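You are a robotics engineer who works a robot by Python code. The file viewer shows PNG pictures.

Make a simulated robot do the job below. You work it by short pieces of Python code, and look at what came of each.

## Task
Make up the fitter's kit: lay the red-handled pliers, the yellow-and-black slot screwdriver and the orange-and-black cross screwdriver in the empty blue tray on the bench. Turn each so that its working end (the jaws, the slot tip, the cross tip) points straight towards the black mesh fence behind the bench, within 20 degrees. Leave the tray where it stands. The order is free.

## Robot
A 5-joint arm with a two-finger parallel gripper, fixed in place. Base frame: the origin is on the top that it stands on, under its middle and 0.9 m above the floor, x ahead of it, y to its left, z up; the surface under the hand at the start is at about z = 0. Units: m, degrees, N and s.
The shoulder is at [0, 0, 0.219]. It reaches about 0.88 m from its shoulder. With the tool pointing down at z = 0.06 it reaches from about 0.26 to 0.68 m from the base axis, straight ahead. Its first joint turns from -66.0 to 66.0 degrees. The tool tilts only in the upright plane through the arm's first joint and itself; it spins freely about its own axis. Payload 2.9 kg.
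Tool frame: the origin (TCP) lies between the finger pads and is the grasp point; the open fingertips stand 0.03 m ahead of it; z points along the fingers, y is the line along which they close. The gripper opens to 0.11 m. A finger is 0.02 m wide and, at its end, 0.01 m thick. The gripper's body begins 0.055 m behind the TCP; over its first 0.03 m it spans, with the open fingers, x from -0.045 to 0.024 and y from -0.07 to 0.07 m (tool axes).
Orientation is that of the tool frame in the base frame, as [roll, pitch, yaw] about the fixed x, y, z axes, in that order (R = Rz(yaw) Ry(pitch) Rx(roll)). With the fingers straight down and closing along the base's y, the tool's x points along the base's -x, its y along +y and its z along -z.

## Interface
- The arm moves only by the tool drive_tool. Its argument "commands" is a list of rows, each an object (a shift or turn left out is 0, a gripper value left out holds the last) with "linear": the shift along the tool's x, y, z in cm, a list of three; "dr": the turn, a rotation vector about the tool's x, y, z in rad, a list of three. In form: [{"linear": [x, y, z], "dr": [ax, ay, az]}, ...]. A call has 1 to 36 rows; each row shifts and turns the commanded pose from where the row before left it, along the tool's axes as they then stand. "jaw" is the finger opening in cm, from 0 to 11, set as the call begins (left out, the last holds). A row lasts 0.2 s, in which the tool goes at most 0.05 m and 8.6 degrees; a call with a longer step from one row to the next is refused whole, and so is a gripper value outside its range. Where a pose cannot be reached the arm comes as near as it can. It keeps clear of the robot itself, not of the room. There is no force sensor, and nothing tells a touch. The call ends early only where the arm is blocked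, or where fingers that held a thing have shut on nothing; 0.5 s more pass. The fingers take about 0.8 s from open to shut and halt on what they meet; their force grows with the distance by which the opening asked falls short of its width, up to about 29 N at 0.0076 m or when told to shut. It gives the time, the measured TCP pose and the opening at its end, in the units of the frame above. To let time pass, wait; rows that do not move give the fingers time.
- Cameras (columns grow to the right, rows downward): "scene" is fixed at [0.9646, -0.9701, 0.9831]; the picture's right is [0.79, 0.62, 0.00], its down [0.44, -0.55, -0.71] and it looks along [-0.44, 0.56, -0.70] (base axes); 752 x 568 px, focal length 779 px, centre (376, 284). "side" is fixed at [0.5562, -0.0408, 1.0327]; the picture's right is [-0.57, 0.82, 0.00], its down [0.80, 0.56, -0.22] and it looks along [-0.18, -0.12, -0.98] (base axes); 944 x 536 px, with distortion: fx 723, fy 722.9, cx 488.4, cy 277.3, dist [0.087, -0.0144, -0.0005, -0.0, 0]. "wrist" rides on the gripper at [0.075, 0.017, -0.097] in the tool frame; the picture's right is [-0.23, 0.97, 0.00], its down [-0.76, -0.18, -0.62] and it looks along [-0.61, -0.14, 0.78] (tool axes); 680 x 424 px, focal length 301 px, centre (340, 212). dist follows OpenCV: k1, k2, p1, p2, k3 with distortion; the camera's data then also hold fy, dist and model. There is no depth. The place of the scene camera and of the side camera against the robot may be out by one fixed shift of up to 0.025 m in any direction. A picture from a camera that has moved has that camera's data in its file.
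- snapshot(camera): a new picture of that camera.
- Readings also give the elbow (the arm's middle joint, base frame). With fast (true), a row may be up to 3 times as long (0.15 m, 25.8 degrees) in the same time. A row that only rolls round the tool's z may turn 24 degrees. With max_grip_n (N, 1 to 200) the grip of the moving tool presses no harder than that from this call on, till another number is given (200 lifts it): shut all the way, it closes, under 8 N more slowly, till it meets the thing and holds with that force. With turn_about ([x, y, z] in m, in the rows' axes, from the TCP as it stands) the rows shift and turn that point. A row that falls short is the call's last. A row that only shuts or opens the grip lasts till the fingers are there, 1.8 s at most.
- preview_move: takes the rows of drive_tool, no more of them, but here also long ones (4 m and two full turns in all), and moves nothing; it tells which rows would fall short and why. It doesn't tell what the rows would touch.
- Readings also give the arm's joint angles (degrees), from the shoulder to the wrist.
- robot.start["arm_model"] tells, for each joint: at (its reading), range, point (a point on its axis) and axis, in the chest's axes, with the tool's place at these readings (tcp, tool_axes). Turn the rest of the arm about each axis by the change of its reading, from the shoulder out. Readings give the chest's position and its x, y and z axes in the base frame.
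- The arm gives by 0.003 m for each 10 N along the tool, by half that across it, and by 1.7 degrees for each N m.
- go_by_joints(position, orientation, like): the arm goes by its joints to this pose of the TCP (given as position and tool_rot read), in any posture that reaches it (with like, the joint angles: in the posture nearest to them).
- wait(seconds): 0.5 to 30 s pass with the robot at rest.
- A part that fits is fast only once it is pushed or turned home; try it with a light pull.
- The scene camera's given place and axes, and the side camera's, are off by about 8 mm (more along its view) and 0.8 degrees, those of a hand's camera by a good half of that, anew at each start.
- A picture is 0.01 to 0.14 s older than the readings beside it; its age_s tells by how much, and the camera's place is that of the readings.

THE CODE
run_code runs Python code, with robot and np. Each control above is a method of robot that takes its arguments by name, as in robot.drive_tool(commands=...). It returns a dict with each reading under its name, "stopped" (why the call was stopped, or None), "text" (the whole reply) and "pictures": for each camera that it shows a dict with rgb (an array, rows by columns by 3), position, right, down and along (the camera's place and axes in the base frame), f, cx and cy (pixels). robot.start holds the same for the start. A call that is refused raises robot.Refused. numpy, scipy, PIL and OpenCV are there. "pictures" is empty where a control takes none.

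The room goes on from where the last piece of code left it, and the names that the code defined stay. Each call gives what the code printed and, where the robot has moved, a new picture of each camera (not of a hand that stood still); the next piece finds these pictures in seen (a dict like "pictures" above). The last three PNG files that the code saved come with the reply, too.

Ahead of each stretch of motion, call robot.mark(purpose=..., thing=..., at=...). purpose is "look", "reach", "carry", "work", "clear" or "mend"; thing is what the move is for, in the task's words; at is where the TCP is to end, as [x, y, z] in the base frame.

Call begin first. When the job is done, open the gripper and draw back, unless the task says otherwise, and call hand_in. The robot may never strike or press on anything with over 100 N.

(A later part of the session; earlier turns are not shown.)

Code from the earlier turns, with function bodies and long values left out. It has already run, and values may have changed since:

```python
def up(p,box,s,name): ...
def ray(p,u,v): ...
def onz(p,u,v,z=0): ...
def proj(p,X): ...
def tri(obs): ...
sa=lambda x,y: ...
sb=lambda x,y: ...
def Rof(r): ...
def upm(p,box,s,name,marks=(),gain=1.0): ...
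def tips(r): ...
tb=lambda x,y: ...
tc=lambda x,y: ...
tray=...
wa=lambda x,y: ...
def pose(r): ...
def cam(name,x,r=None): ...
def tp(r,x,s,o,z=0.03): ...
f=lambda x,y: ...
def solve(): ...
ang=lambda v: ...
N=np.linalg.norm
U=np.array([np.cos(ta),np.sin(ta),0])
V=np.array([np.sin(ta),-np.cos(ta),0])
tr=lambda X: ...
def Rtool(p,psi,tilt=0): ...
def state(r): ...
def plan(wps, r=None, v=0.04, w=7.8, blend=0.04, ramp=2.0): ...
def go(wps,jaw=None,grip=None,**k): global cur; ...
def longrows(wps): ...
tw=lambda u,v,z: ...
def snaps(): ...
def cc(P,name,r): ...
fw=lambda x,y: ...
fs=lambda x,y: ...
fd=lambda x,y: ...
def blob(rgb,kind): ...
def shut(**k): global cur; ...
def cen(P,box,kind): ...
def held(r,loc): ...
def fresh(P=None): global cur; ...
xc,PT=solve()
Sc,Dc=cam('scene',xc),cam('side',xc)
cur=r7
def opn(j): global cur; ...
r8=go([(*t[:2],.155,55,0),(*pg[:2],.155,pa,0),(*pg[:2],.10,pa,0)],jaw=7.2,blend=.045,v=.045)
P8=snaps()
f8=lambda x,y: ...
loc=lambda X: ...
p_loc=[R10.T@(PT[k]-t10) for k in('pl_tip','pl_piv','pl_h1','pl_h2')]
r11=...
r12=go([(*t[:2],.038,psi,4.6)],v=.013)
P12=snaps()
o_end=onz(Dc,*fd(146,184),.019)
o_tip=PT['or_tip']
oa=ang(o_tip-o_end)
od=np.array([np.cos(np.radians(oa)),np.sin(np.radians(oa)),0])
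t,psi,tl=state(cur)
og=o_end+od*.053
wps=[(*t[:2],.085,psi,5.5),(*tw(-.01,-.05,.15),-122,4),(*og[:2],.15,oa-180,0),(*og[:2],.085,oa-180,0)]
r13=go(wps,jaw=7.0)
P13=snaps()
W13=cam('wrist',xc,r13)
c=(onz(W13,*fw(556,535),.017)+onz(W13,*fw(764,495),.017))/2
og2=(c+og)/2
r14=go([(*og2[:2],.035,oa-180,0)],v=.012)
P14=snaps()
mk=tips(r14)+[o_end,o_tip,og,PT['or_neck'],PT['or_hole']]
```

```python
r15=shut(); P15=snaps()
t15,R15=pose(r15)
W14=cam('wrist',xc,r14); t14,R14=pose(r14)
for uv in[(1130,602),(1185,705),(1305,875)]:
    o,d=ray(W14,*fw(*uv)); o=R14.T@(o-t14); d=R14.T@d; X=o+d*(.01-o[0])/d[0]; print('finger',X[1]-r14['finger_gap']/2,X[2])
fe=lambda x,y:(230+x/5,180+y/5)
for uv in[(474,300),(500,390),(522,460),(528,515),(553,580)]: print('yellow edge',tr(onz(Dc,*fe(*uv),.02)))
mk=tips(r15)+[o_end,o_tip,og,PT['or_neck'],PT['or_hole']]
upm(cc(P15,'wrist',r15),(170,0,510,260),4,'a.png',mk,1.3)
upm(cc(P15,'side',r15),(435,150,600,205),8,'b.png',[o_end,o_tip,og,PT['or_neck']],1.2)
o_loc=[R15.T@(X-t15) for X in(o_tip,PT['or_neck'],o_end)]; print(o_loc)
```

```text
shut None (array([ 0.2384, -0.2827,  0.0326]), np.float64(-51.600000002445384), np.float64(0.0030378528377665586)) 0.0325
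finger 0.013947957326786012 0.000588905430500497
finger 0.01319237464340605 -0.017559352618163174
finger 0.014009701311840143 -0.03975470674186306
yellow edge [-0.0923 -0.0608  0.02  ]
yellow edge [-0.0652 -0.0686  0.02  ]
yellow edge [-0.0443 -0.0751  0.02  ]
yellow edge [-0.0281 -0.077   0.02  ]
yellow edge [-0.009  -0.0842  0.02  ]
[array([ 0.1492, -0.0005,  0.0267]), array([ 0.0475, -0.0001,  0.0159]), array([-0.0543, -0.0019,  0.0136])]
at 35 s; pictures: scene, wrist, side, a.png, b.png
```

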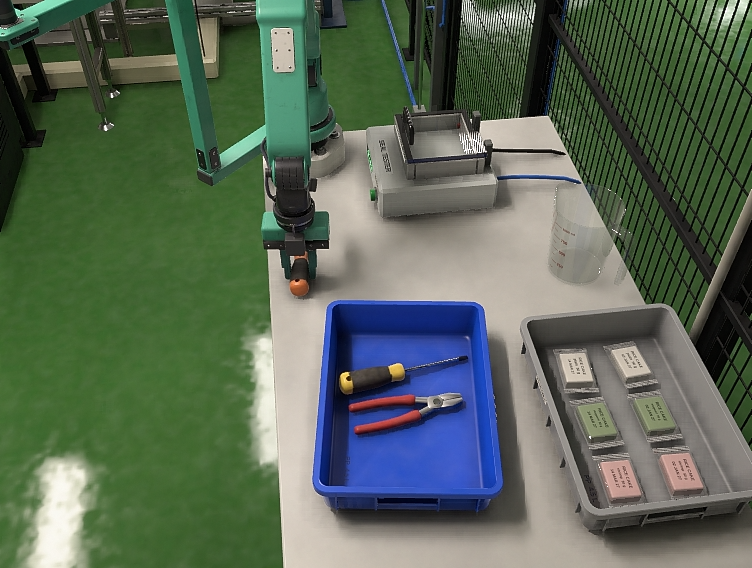

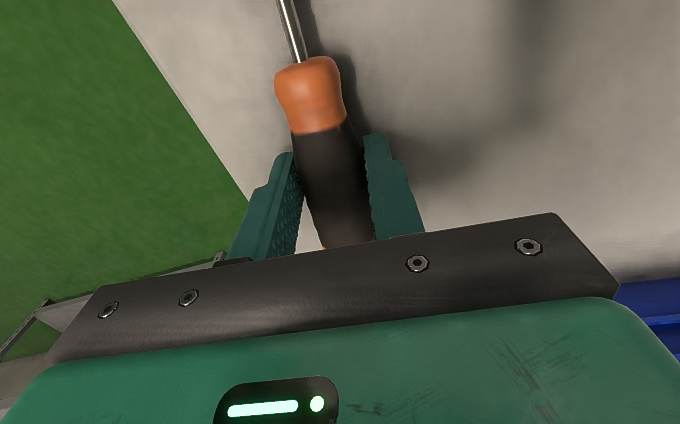

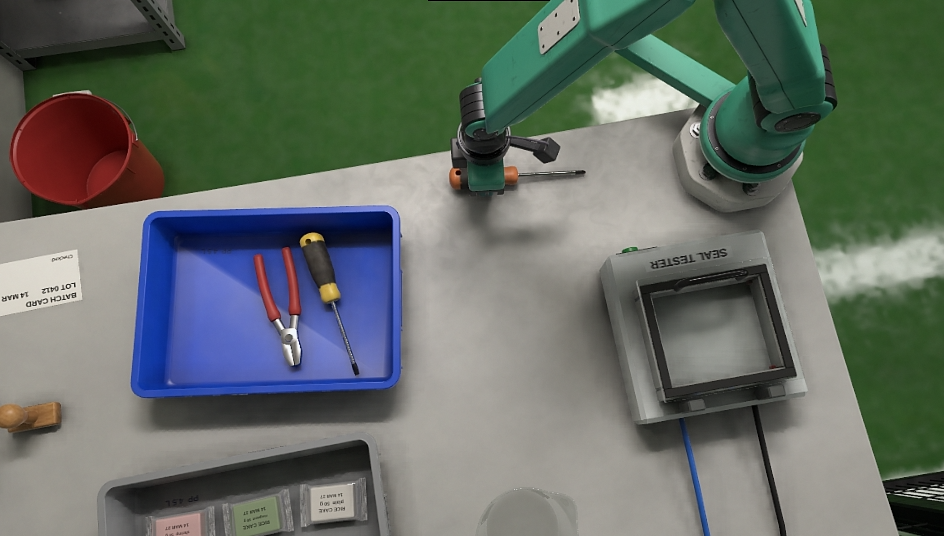

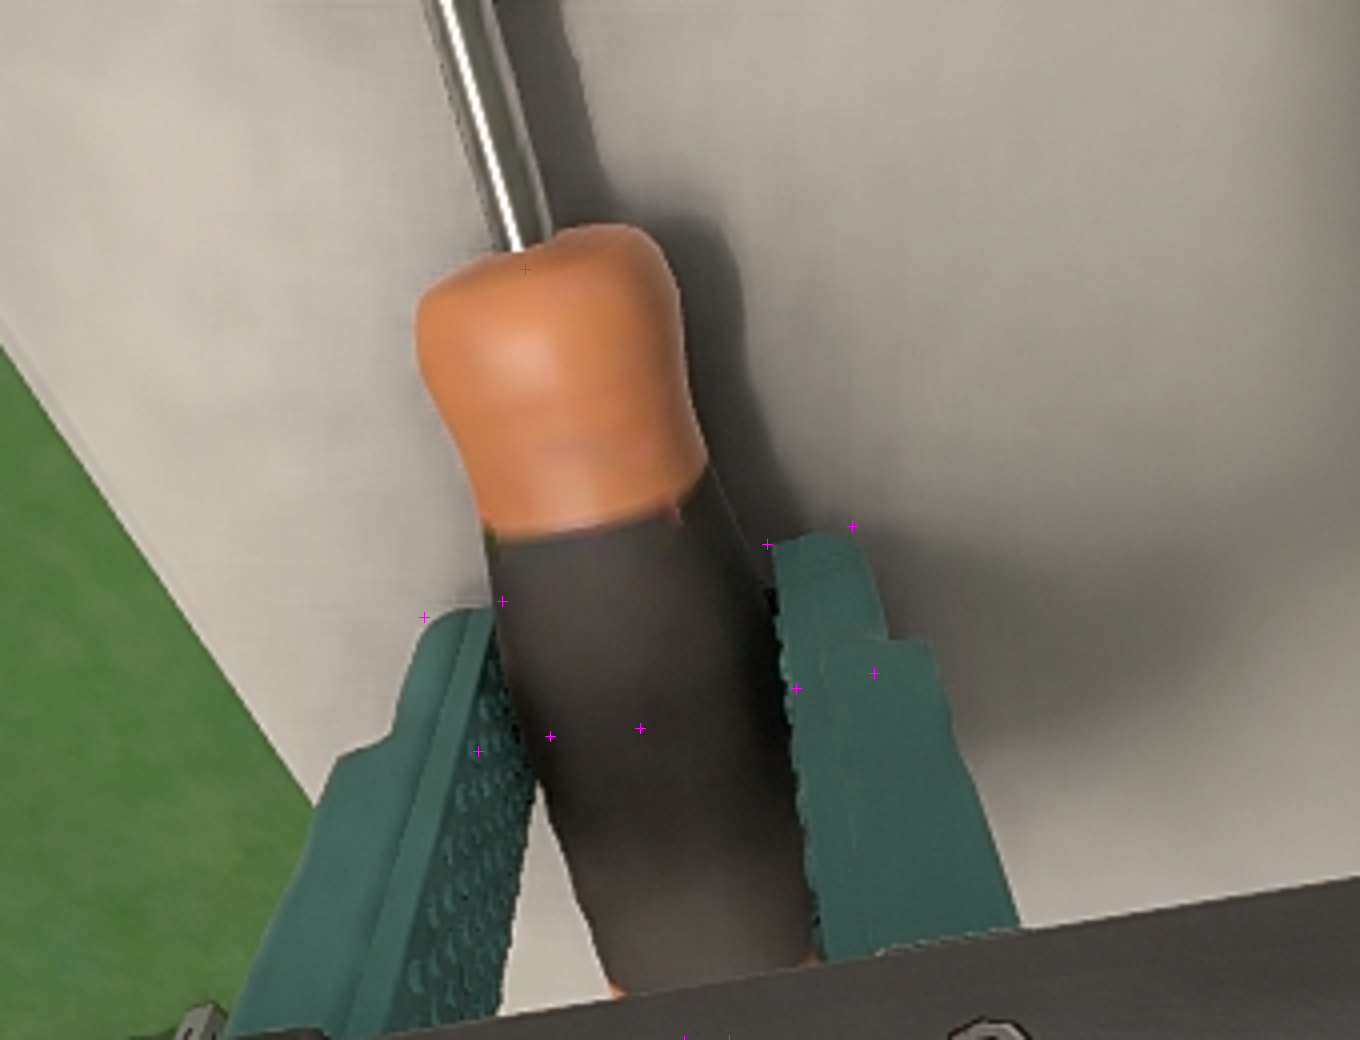

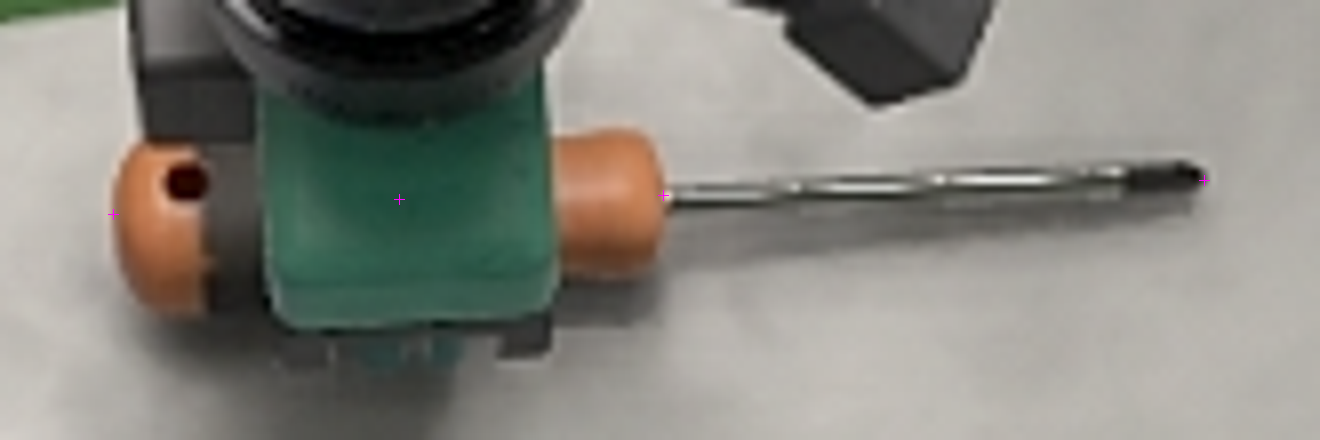

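```python
op=tw(-.048,-.118,.037)
robot.mark(purpose='carry',thing='orange-and-black cross screwdriver',at=op.tolist())
r16=go([(*t15[:2],.15,-57,0),(*op[:2],.15,-133,0),(*op[:2],.112,-133,0)],blend=.045)
P16=snaps()
mk=tips(r16)+held(r16,o_loc)+[PT[k] for k in tray]
print([tr(X) for X in held(r16,o_loc)],tr(pose(r16)[0]))
upm(cc(P16,'wrist',r16),(0,0,680,300),2,'a.png',mk+[tw(u,-.1645,.07) for u in np.arange(-.1,.1,.02)]+[X*[1,1,0]+[0,0,.02] for X in tips(r16)],1.4)
upm(cc(P16,'scene',r16),(300,250,510,410),6,'b.png',mk,1.3)
upm(cc(P16,'side',r16),(230,180,420,410),5,'c.png',mk,1.3)
```

```text
15 rows None (array([ 0.452 , -0.3496,  0.1139]), np.float64(-133.19999178024958), np.float64(0.0995429947811167)) 0.0326 [37.6, 43.7, 0.0, 73.5, 0.0, 62.7, 95.6]
[array([ 0.095 , -0.1417,  0.0872]), array([-0.0052, -0.1237,  0.098 ]), array([-0.1058, -0.1078,  0.1003])] [-0.0519 -0.1154  0.1139]
at 38 s; pictures: scene, wrist, side, a.png, b.png, c.png
```

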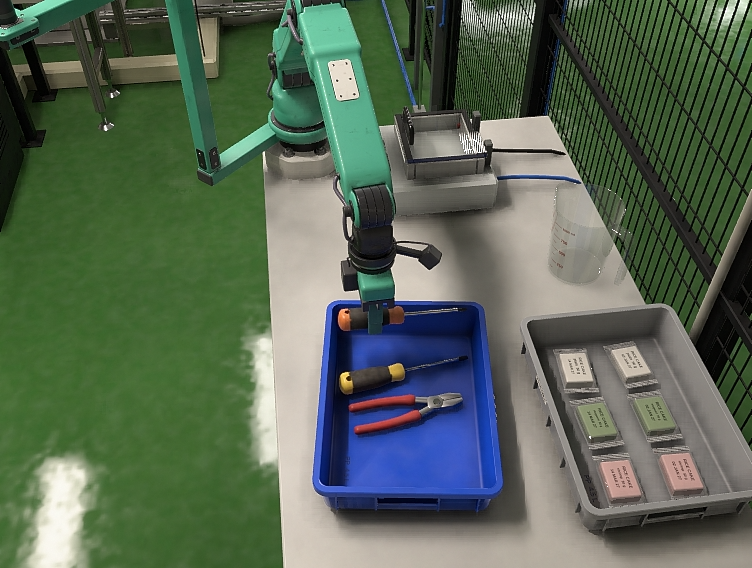

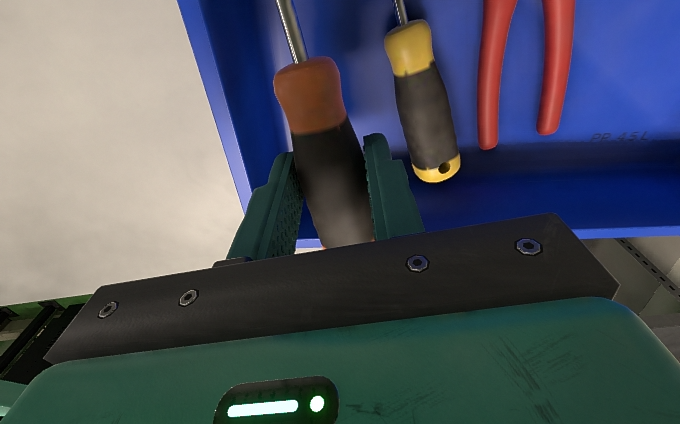

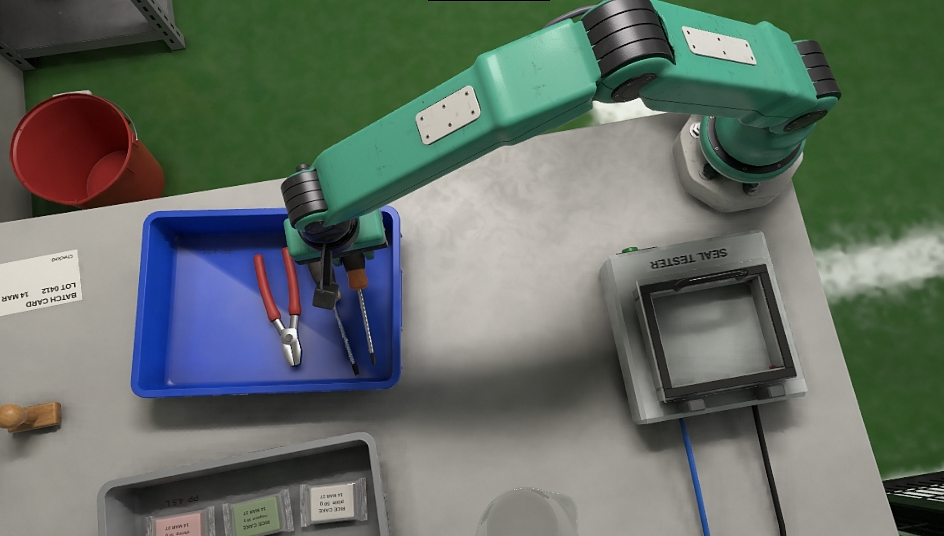

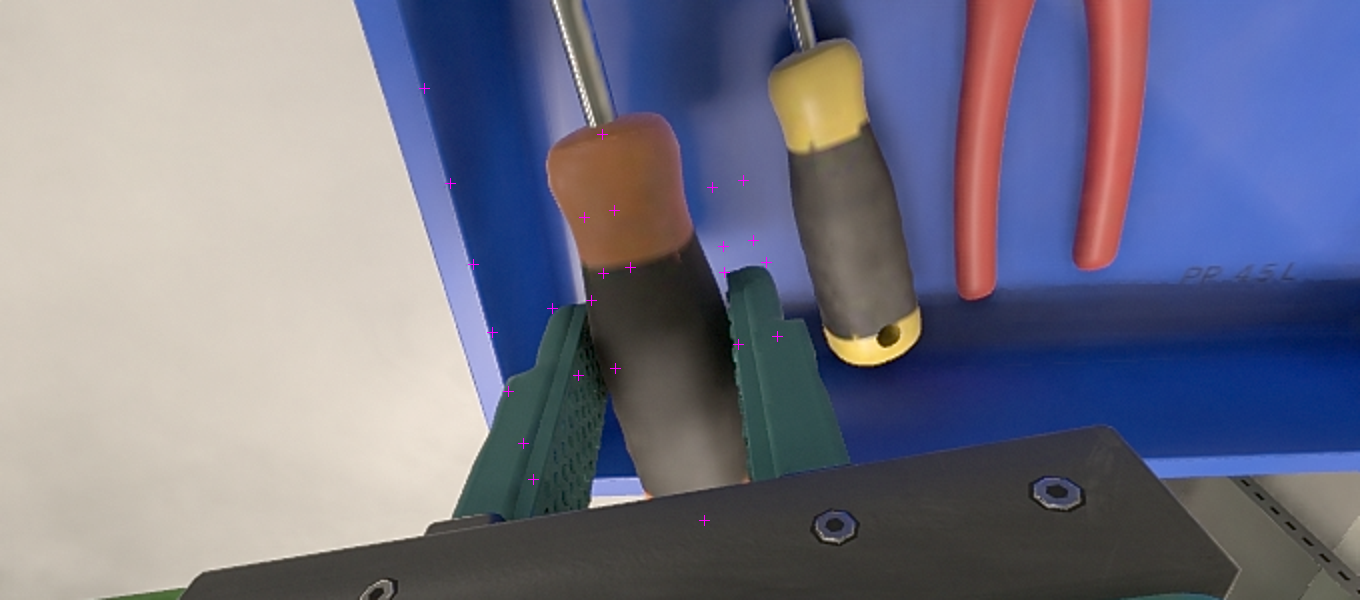

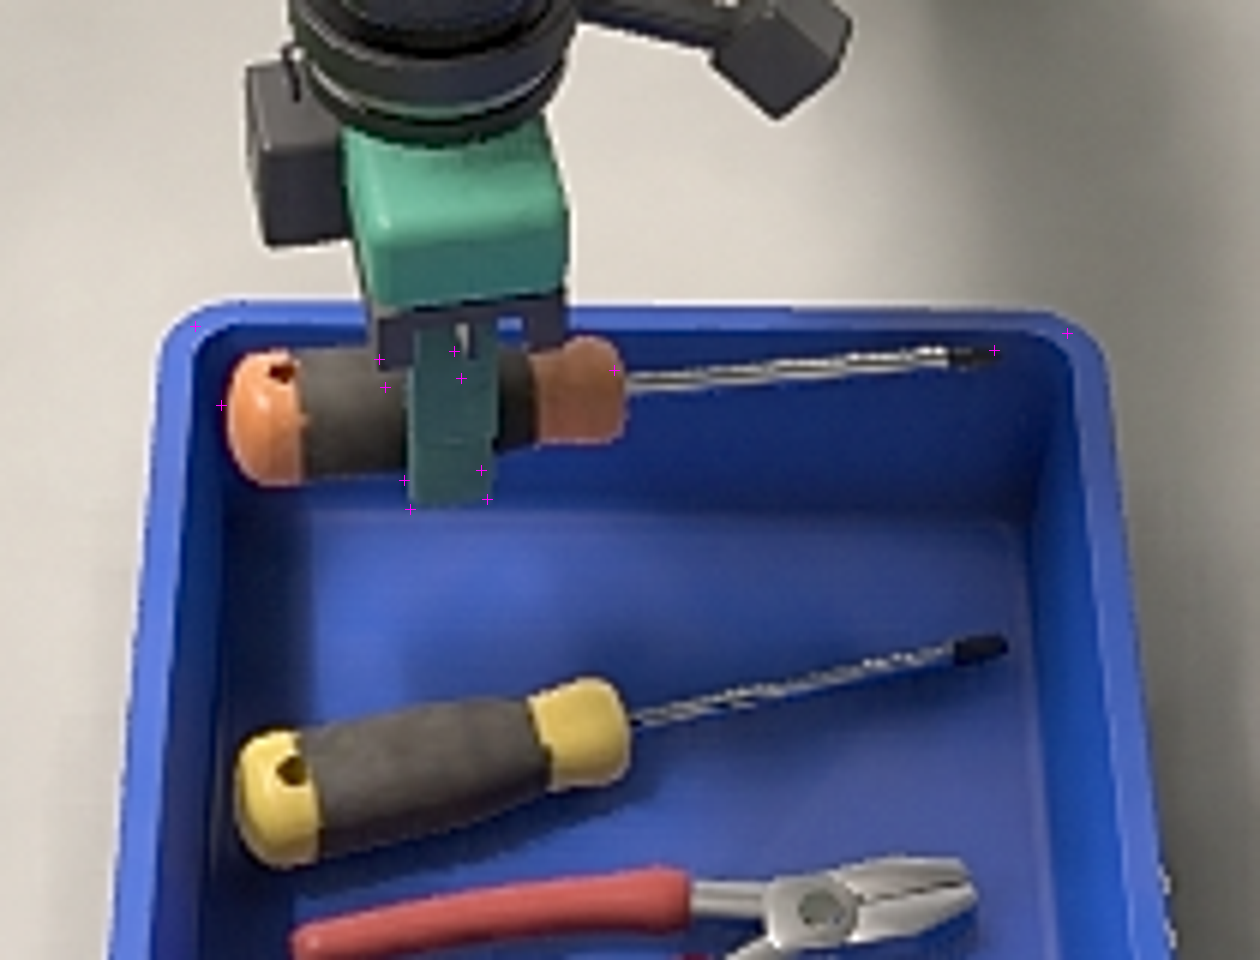

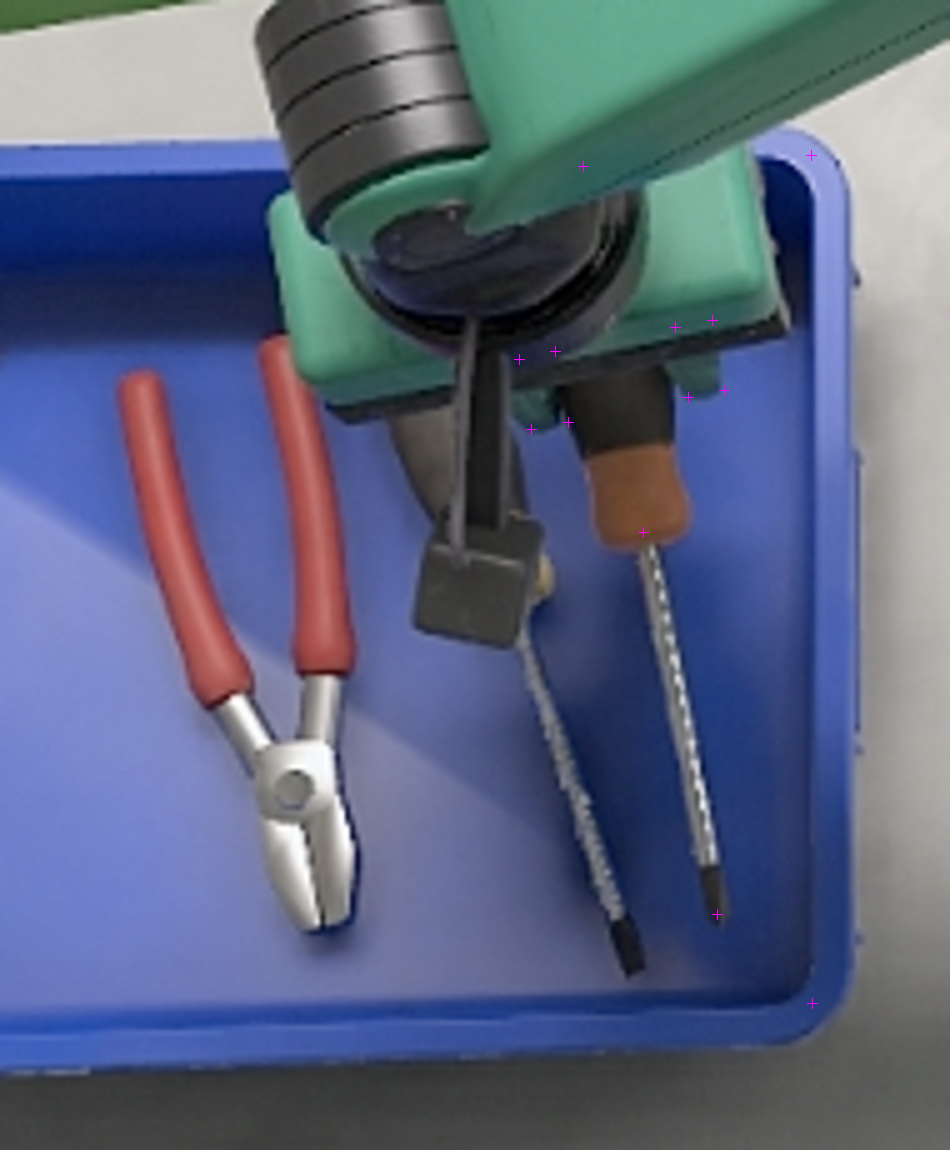

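```python
t,psi,tl=state(cur); e=t+U*.002-V*.0005
robot.mark(purpose='carry',thing='orange-and-black cross screwdriver',at=[float(e[0]),float(e[1]),.037])
r17=go([(*e[:2],t[2]-.076,psi,0)],v=.016)
P17=snaps()
mk=tips(r17)+held(r17,o_loc)+[PT[k] for k in tray]
upm(cc(P17,'scene',r17),(300,270,510,430),6,'b.png',mk,1.4)
upm(cc(P17,'side',r17),(230,180,420,410),5,'c.png',mk,1.4)
```

```text
7 rows None (array([ 0.4542, -0.3446,  0.0377]), np.float64(-133.10000000000002), np.float64(-6.9793825717991525e-15)) 0.0326 [37.2, 49.9, 0.0, 76.1, 0.0, 53.9, 95.9]
at 40 s; pictures: scene, wrist, side, b.png, c.png
```

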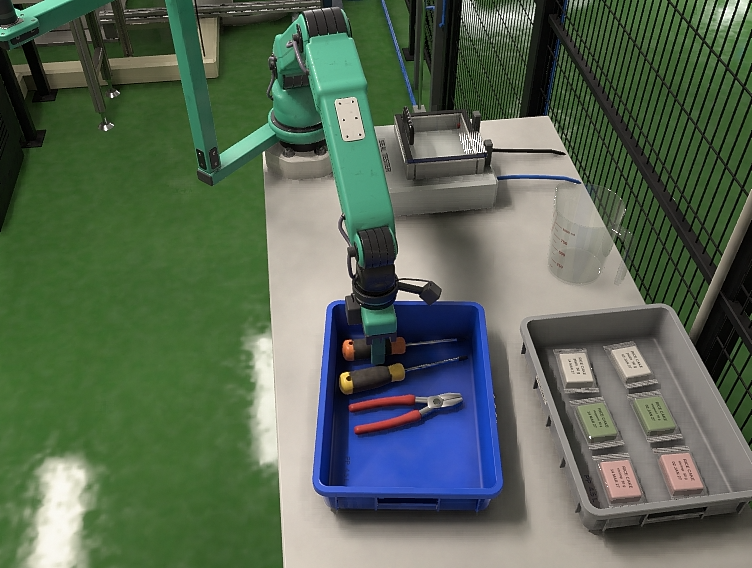

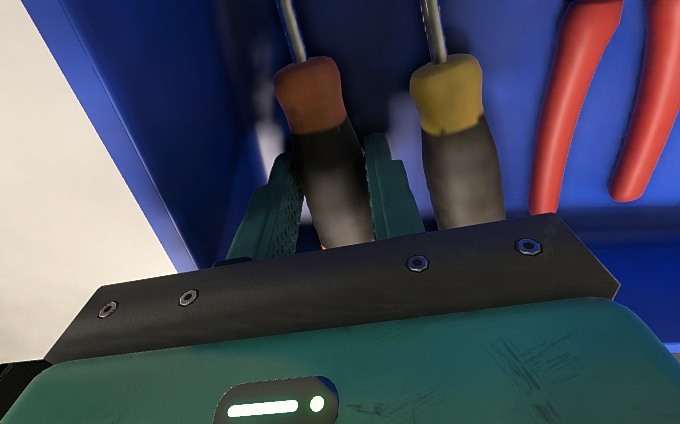

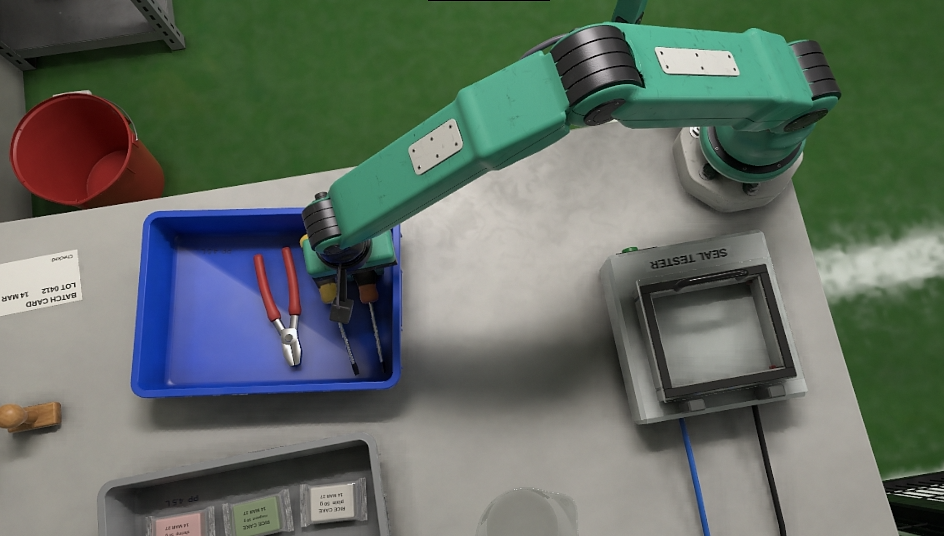

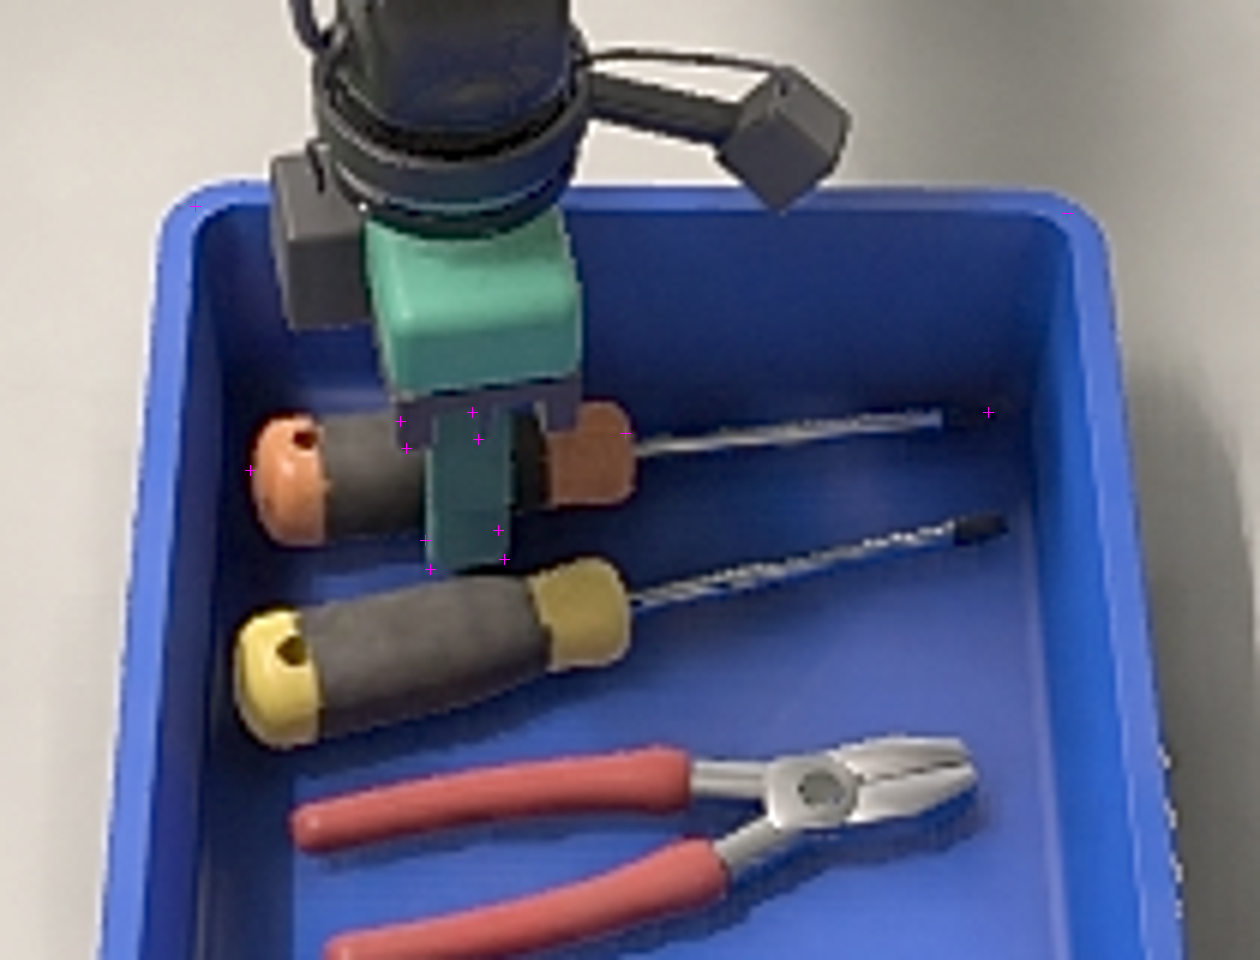

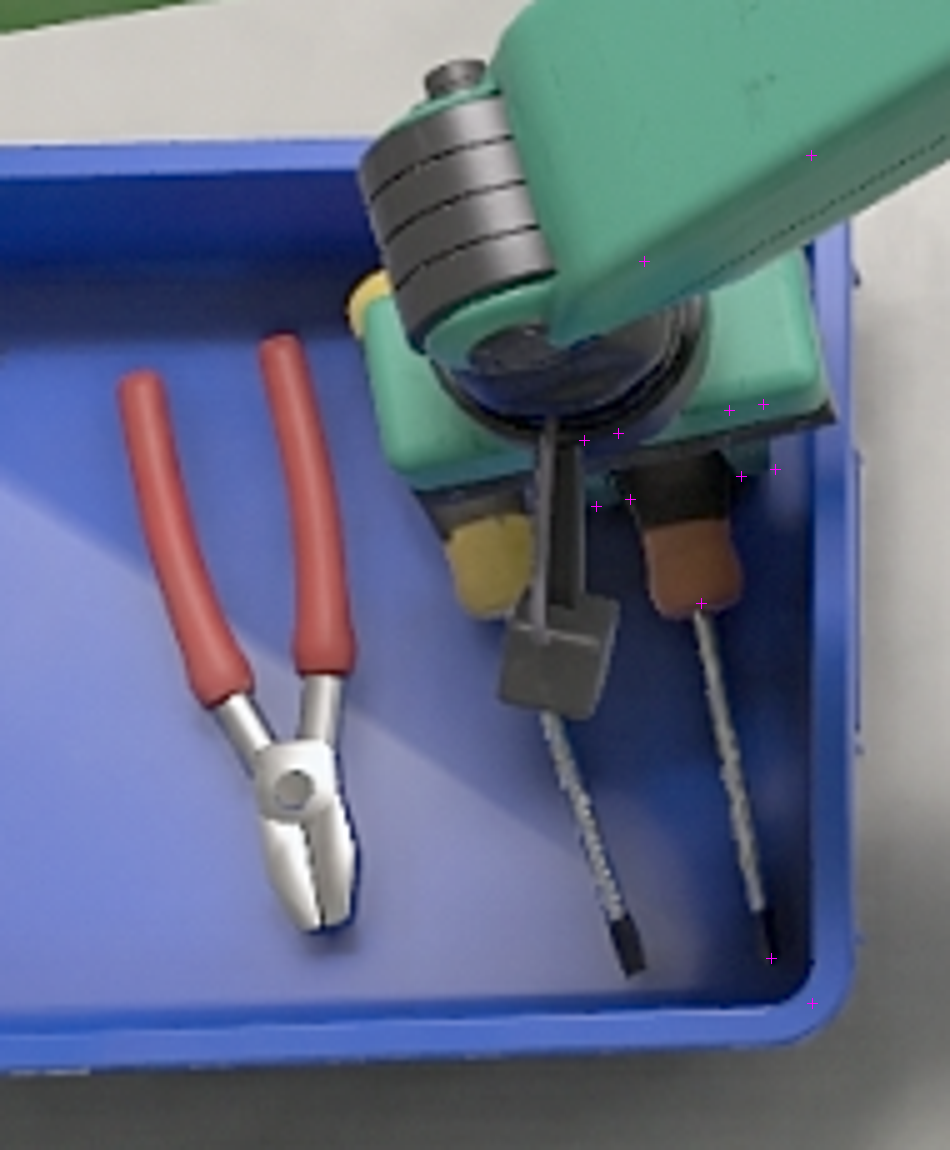

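```python
t,psi,tl=state(cur); fin=np.r_[(t-V*.09)[:2],.24]
robot.mark(purpose='clear',thing='orange-and-black cross screwdriver',at=fin.tolist())
opn(4.5)
assert cur['stopped'] is None and cur['finger_gap']>.041
t,psi,tl=state(cur)
go([(*t[:2],.125,psi,0)],v=.03)
assert cur['stopped'] is None
r18=go([(*t[:2],.16,psi,0),(*fin,psi,0)],jaw=11)
P18=snaps()
upm(cc(P18,'scene',r18),(300,290,510,450),6,'b.png',[PT[k] for k in tray],1.4)
upm(cc(P18,'side',r18),(230,180,420,410),5,'c.png',[PT[k] for k in tray],1.4)
```

```text
open None (array([ 0.4544, -0.3452,  0.0369]), np.float64(-133.10000000000002), np.float64(-6.979833527140792e-15)) 0.0453
5 rows None (array([ 0.4524, -0.3448,  0.1258]), np.float64(-133.10000000000002), np.float64(-6.980950724452837e-15)) 0.0453 [37.2, 42.5, 0.0, 73.7, 0.0, 63.8, 95.9]
6 rows None (array([ 0.4006, -0.2729,  0.2372]), np.float64(-133.10000000000002), np.float64(-6.933431537359886e-15)) 0.1095 [34.3, 22.0, 0.0, 87.3, 0.0, 70.7, 98.8]
at 44 s; pictures: scene, wrist, side, b.png, c.png
```

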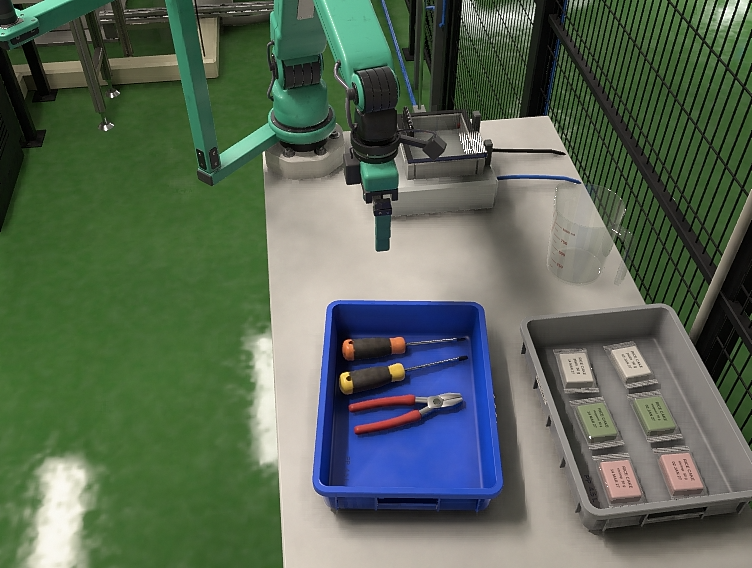

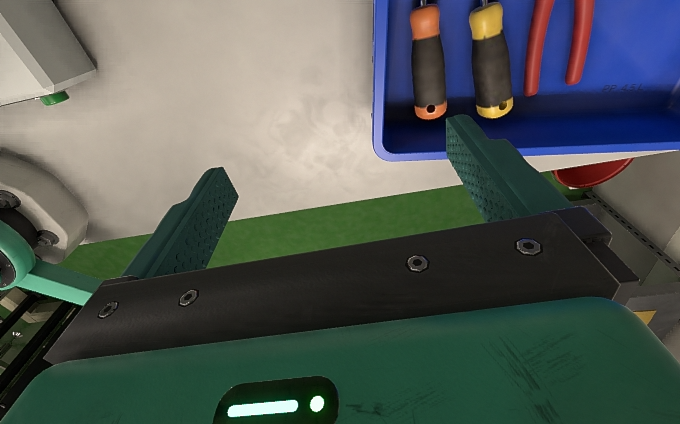

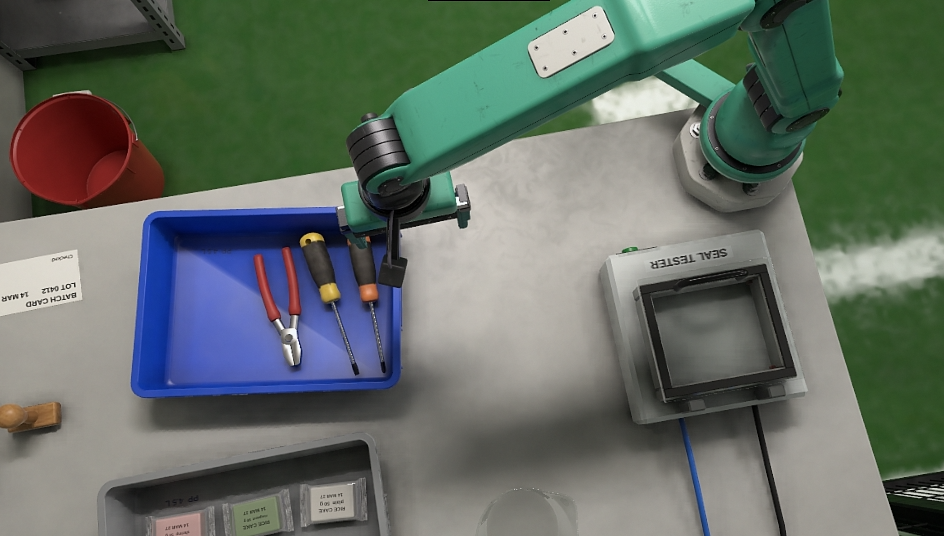

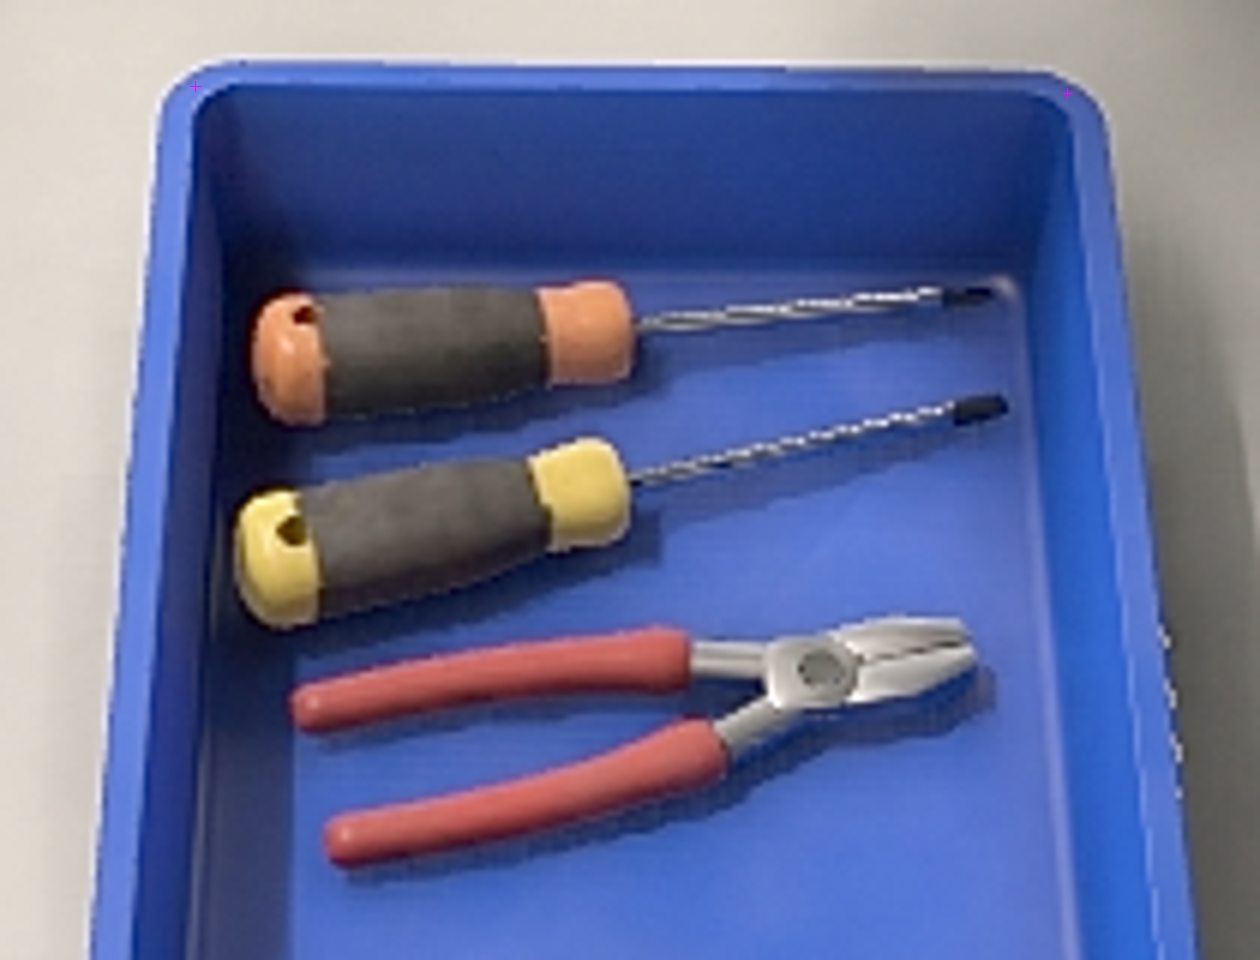

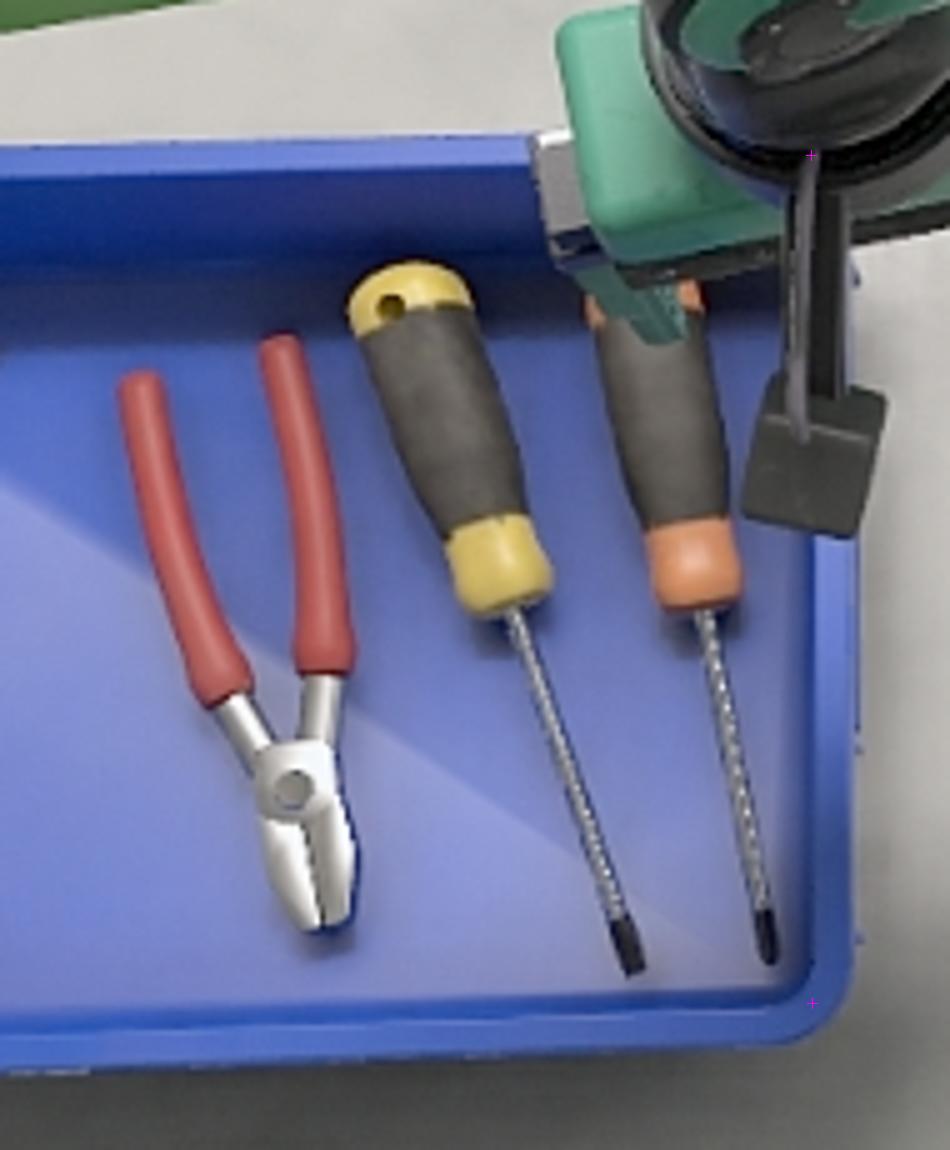

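```python
fg=lambda x,y:(300+x/6,290+y/6)
T=lambda a,b:tri([(Sc,*fg(*a)),(Dc,*fe(*b))])[0]
n=np.cross(ray(Sc,551,20)[1],ray(Sc,712,282)[1]); fn=ang(np.cross(n,[0,0,1]))-90; print('fence normal',fn,'bench',ang(onz(Dc,680,110)-onz(Dc,0,222))-90)
for name,tip,back in [('orange',T((993,294),(769,965)),T((636,325),(704,611))),('yellow',T((1008,403),(636,974)),T((632,480),(512,610))),('pliers',T((975,645),(325,928)),(T((291,710),(279,336))+T((324,842),(139,372)))/2)]:
    print(name,round(ang(tip-back)-fn,1),tr(tip),tr(back))
```

```text
fence normal 45.11696527224302 bench 45.02926384486051
orange 1.7 [ 0.1012 -0.1441  0.011 ] [ 0.0019 -0.1264  0.0175]
yellow 10.2 [ 0.1025 -0.1067  0.0097] [-0.     -0.0723  0.0186]
pliers 4.6 [ 0.0874 -0.0216  0.0164] [-0.0813  0.017   0.0111]
at 44 s; pictures: none, as the robot has not moved
```

Request:
hand_in()

```text
Handed in.
```

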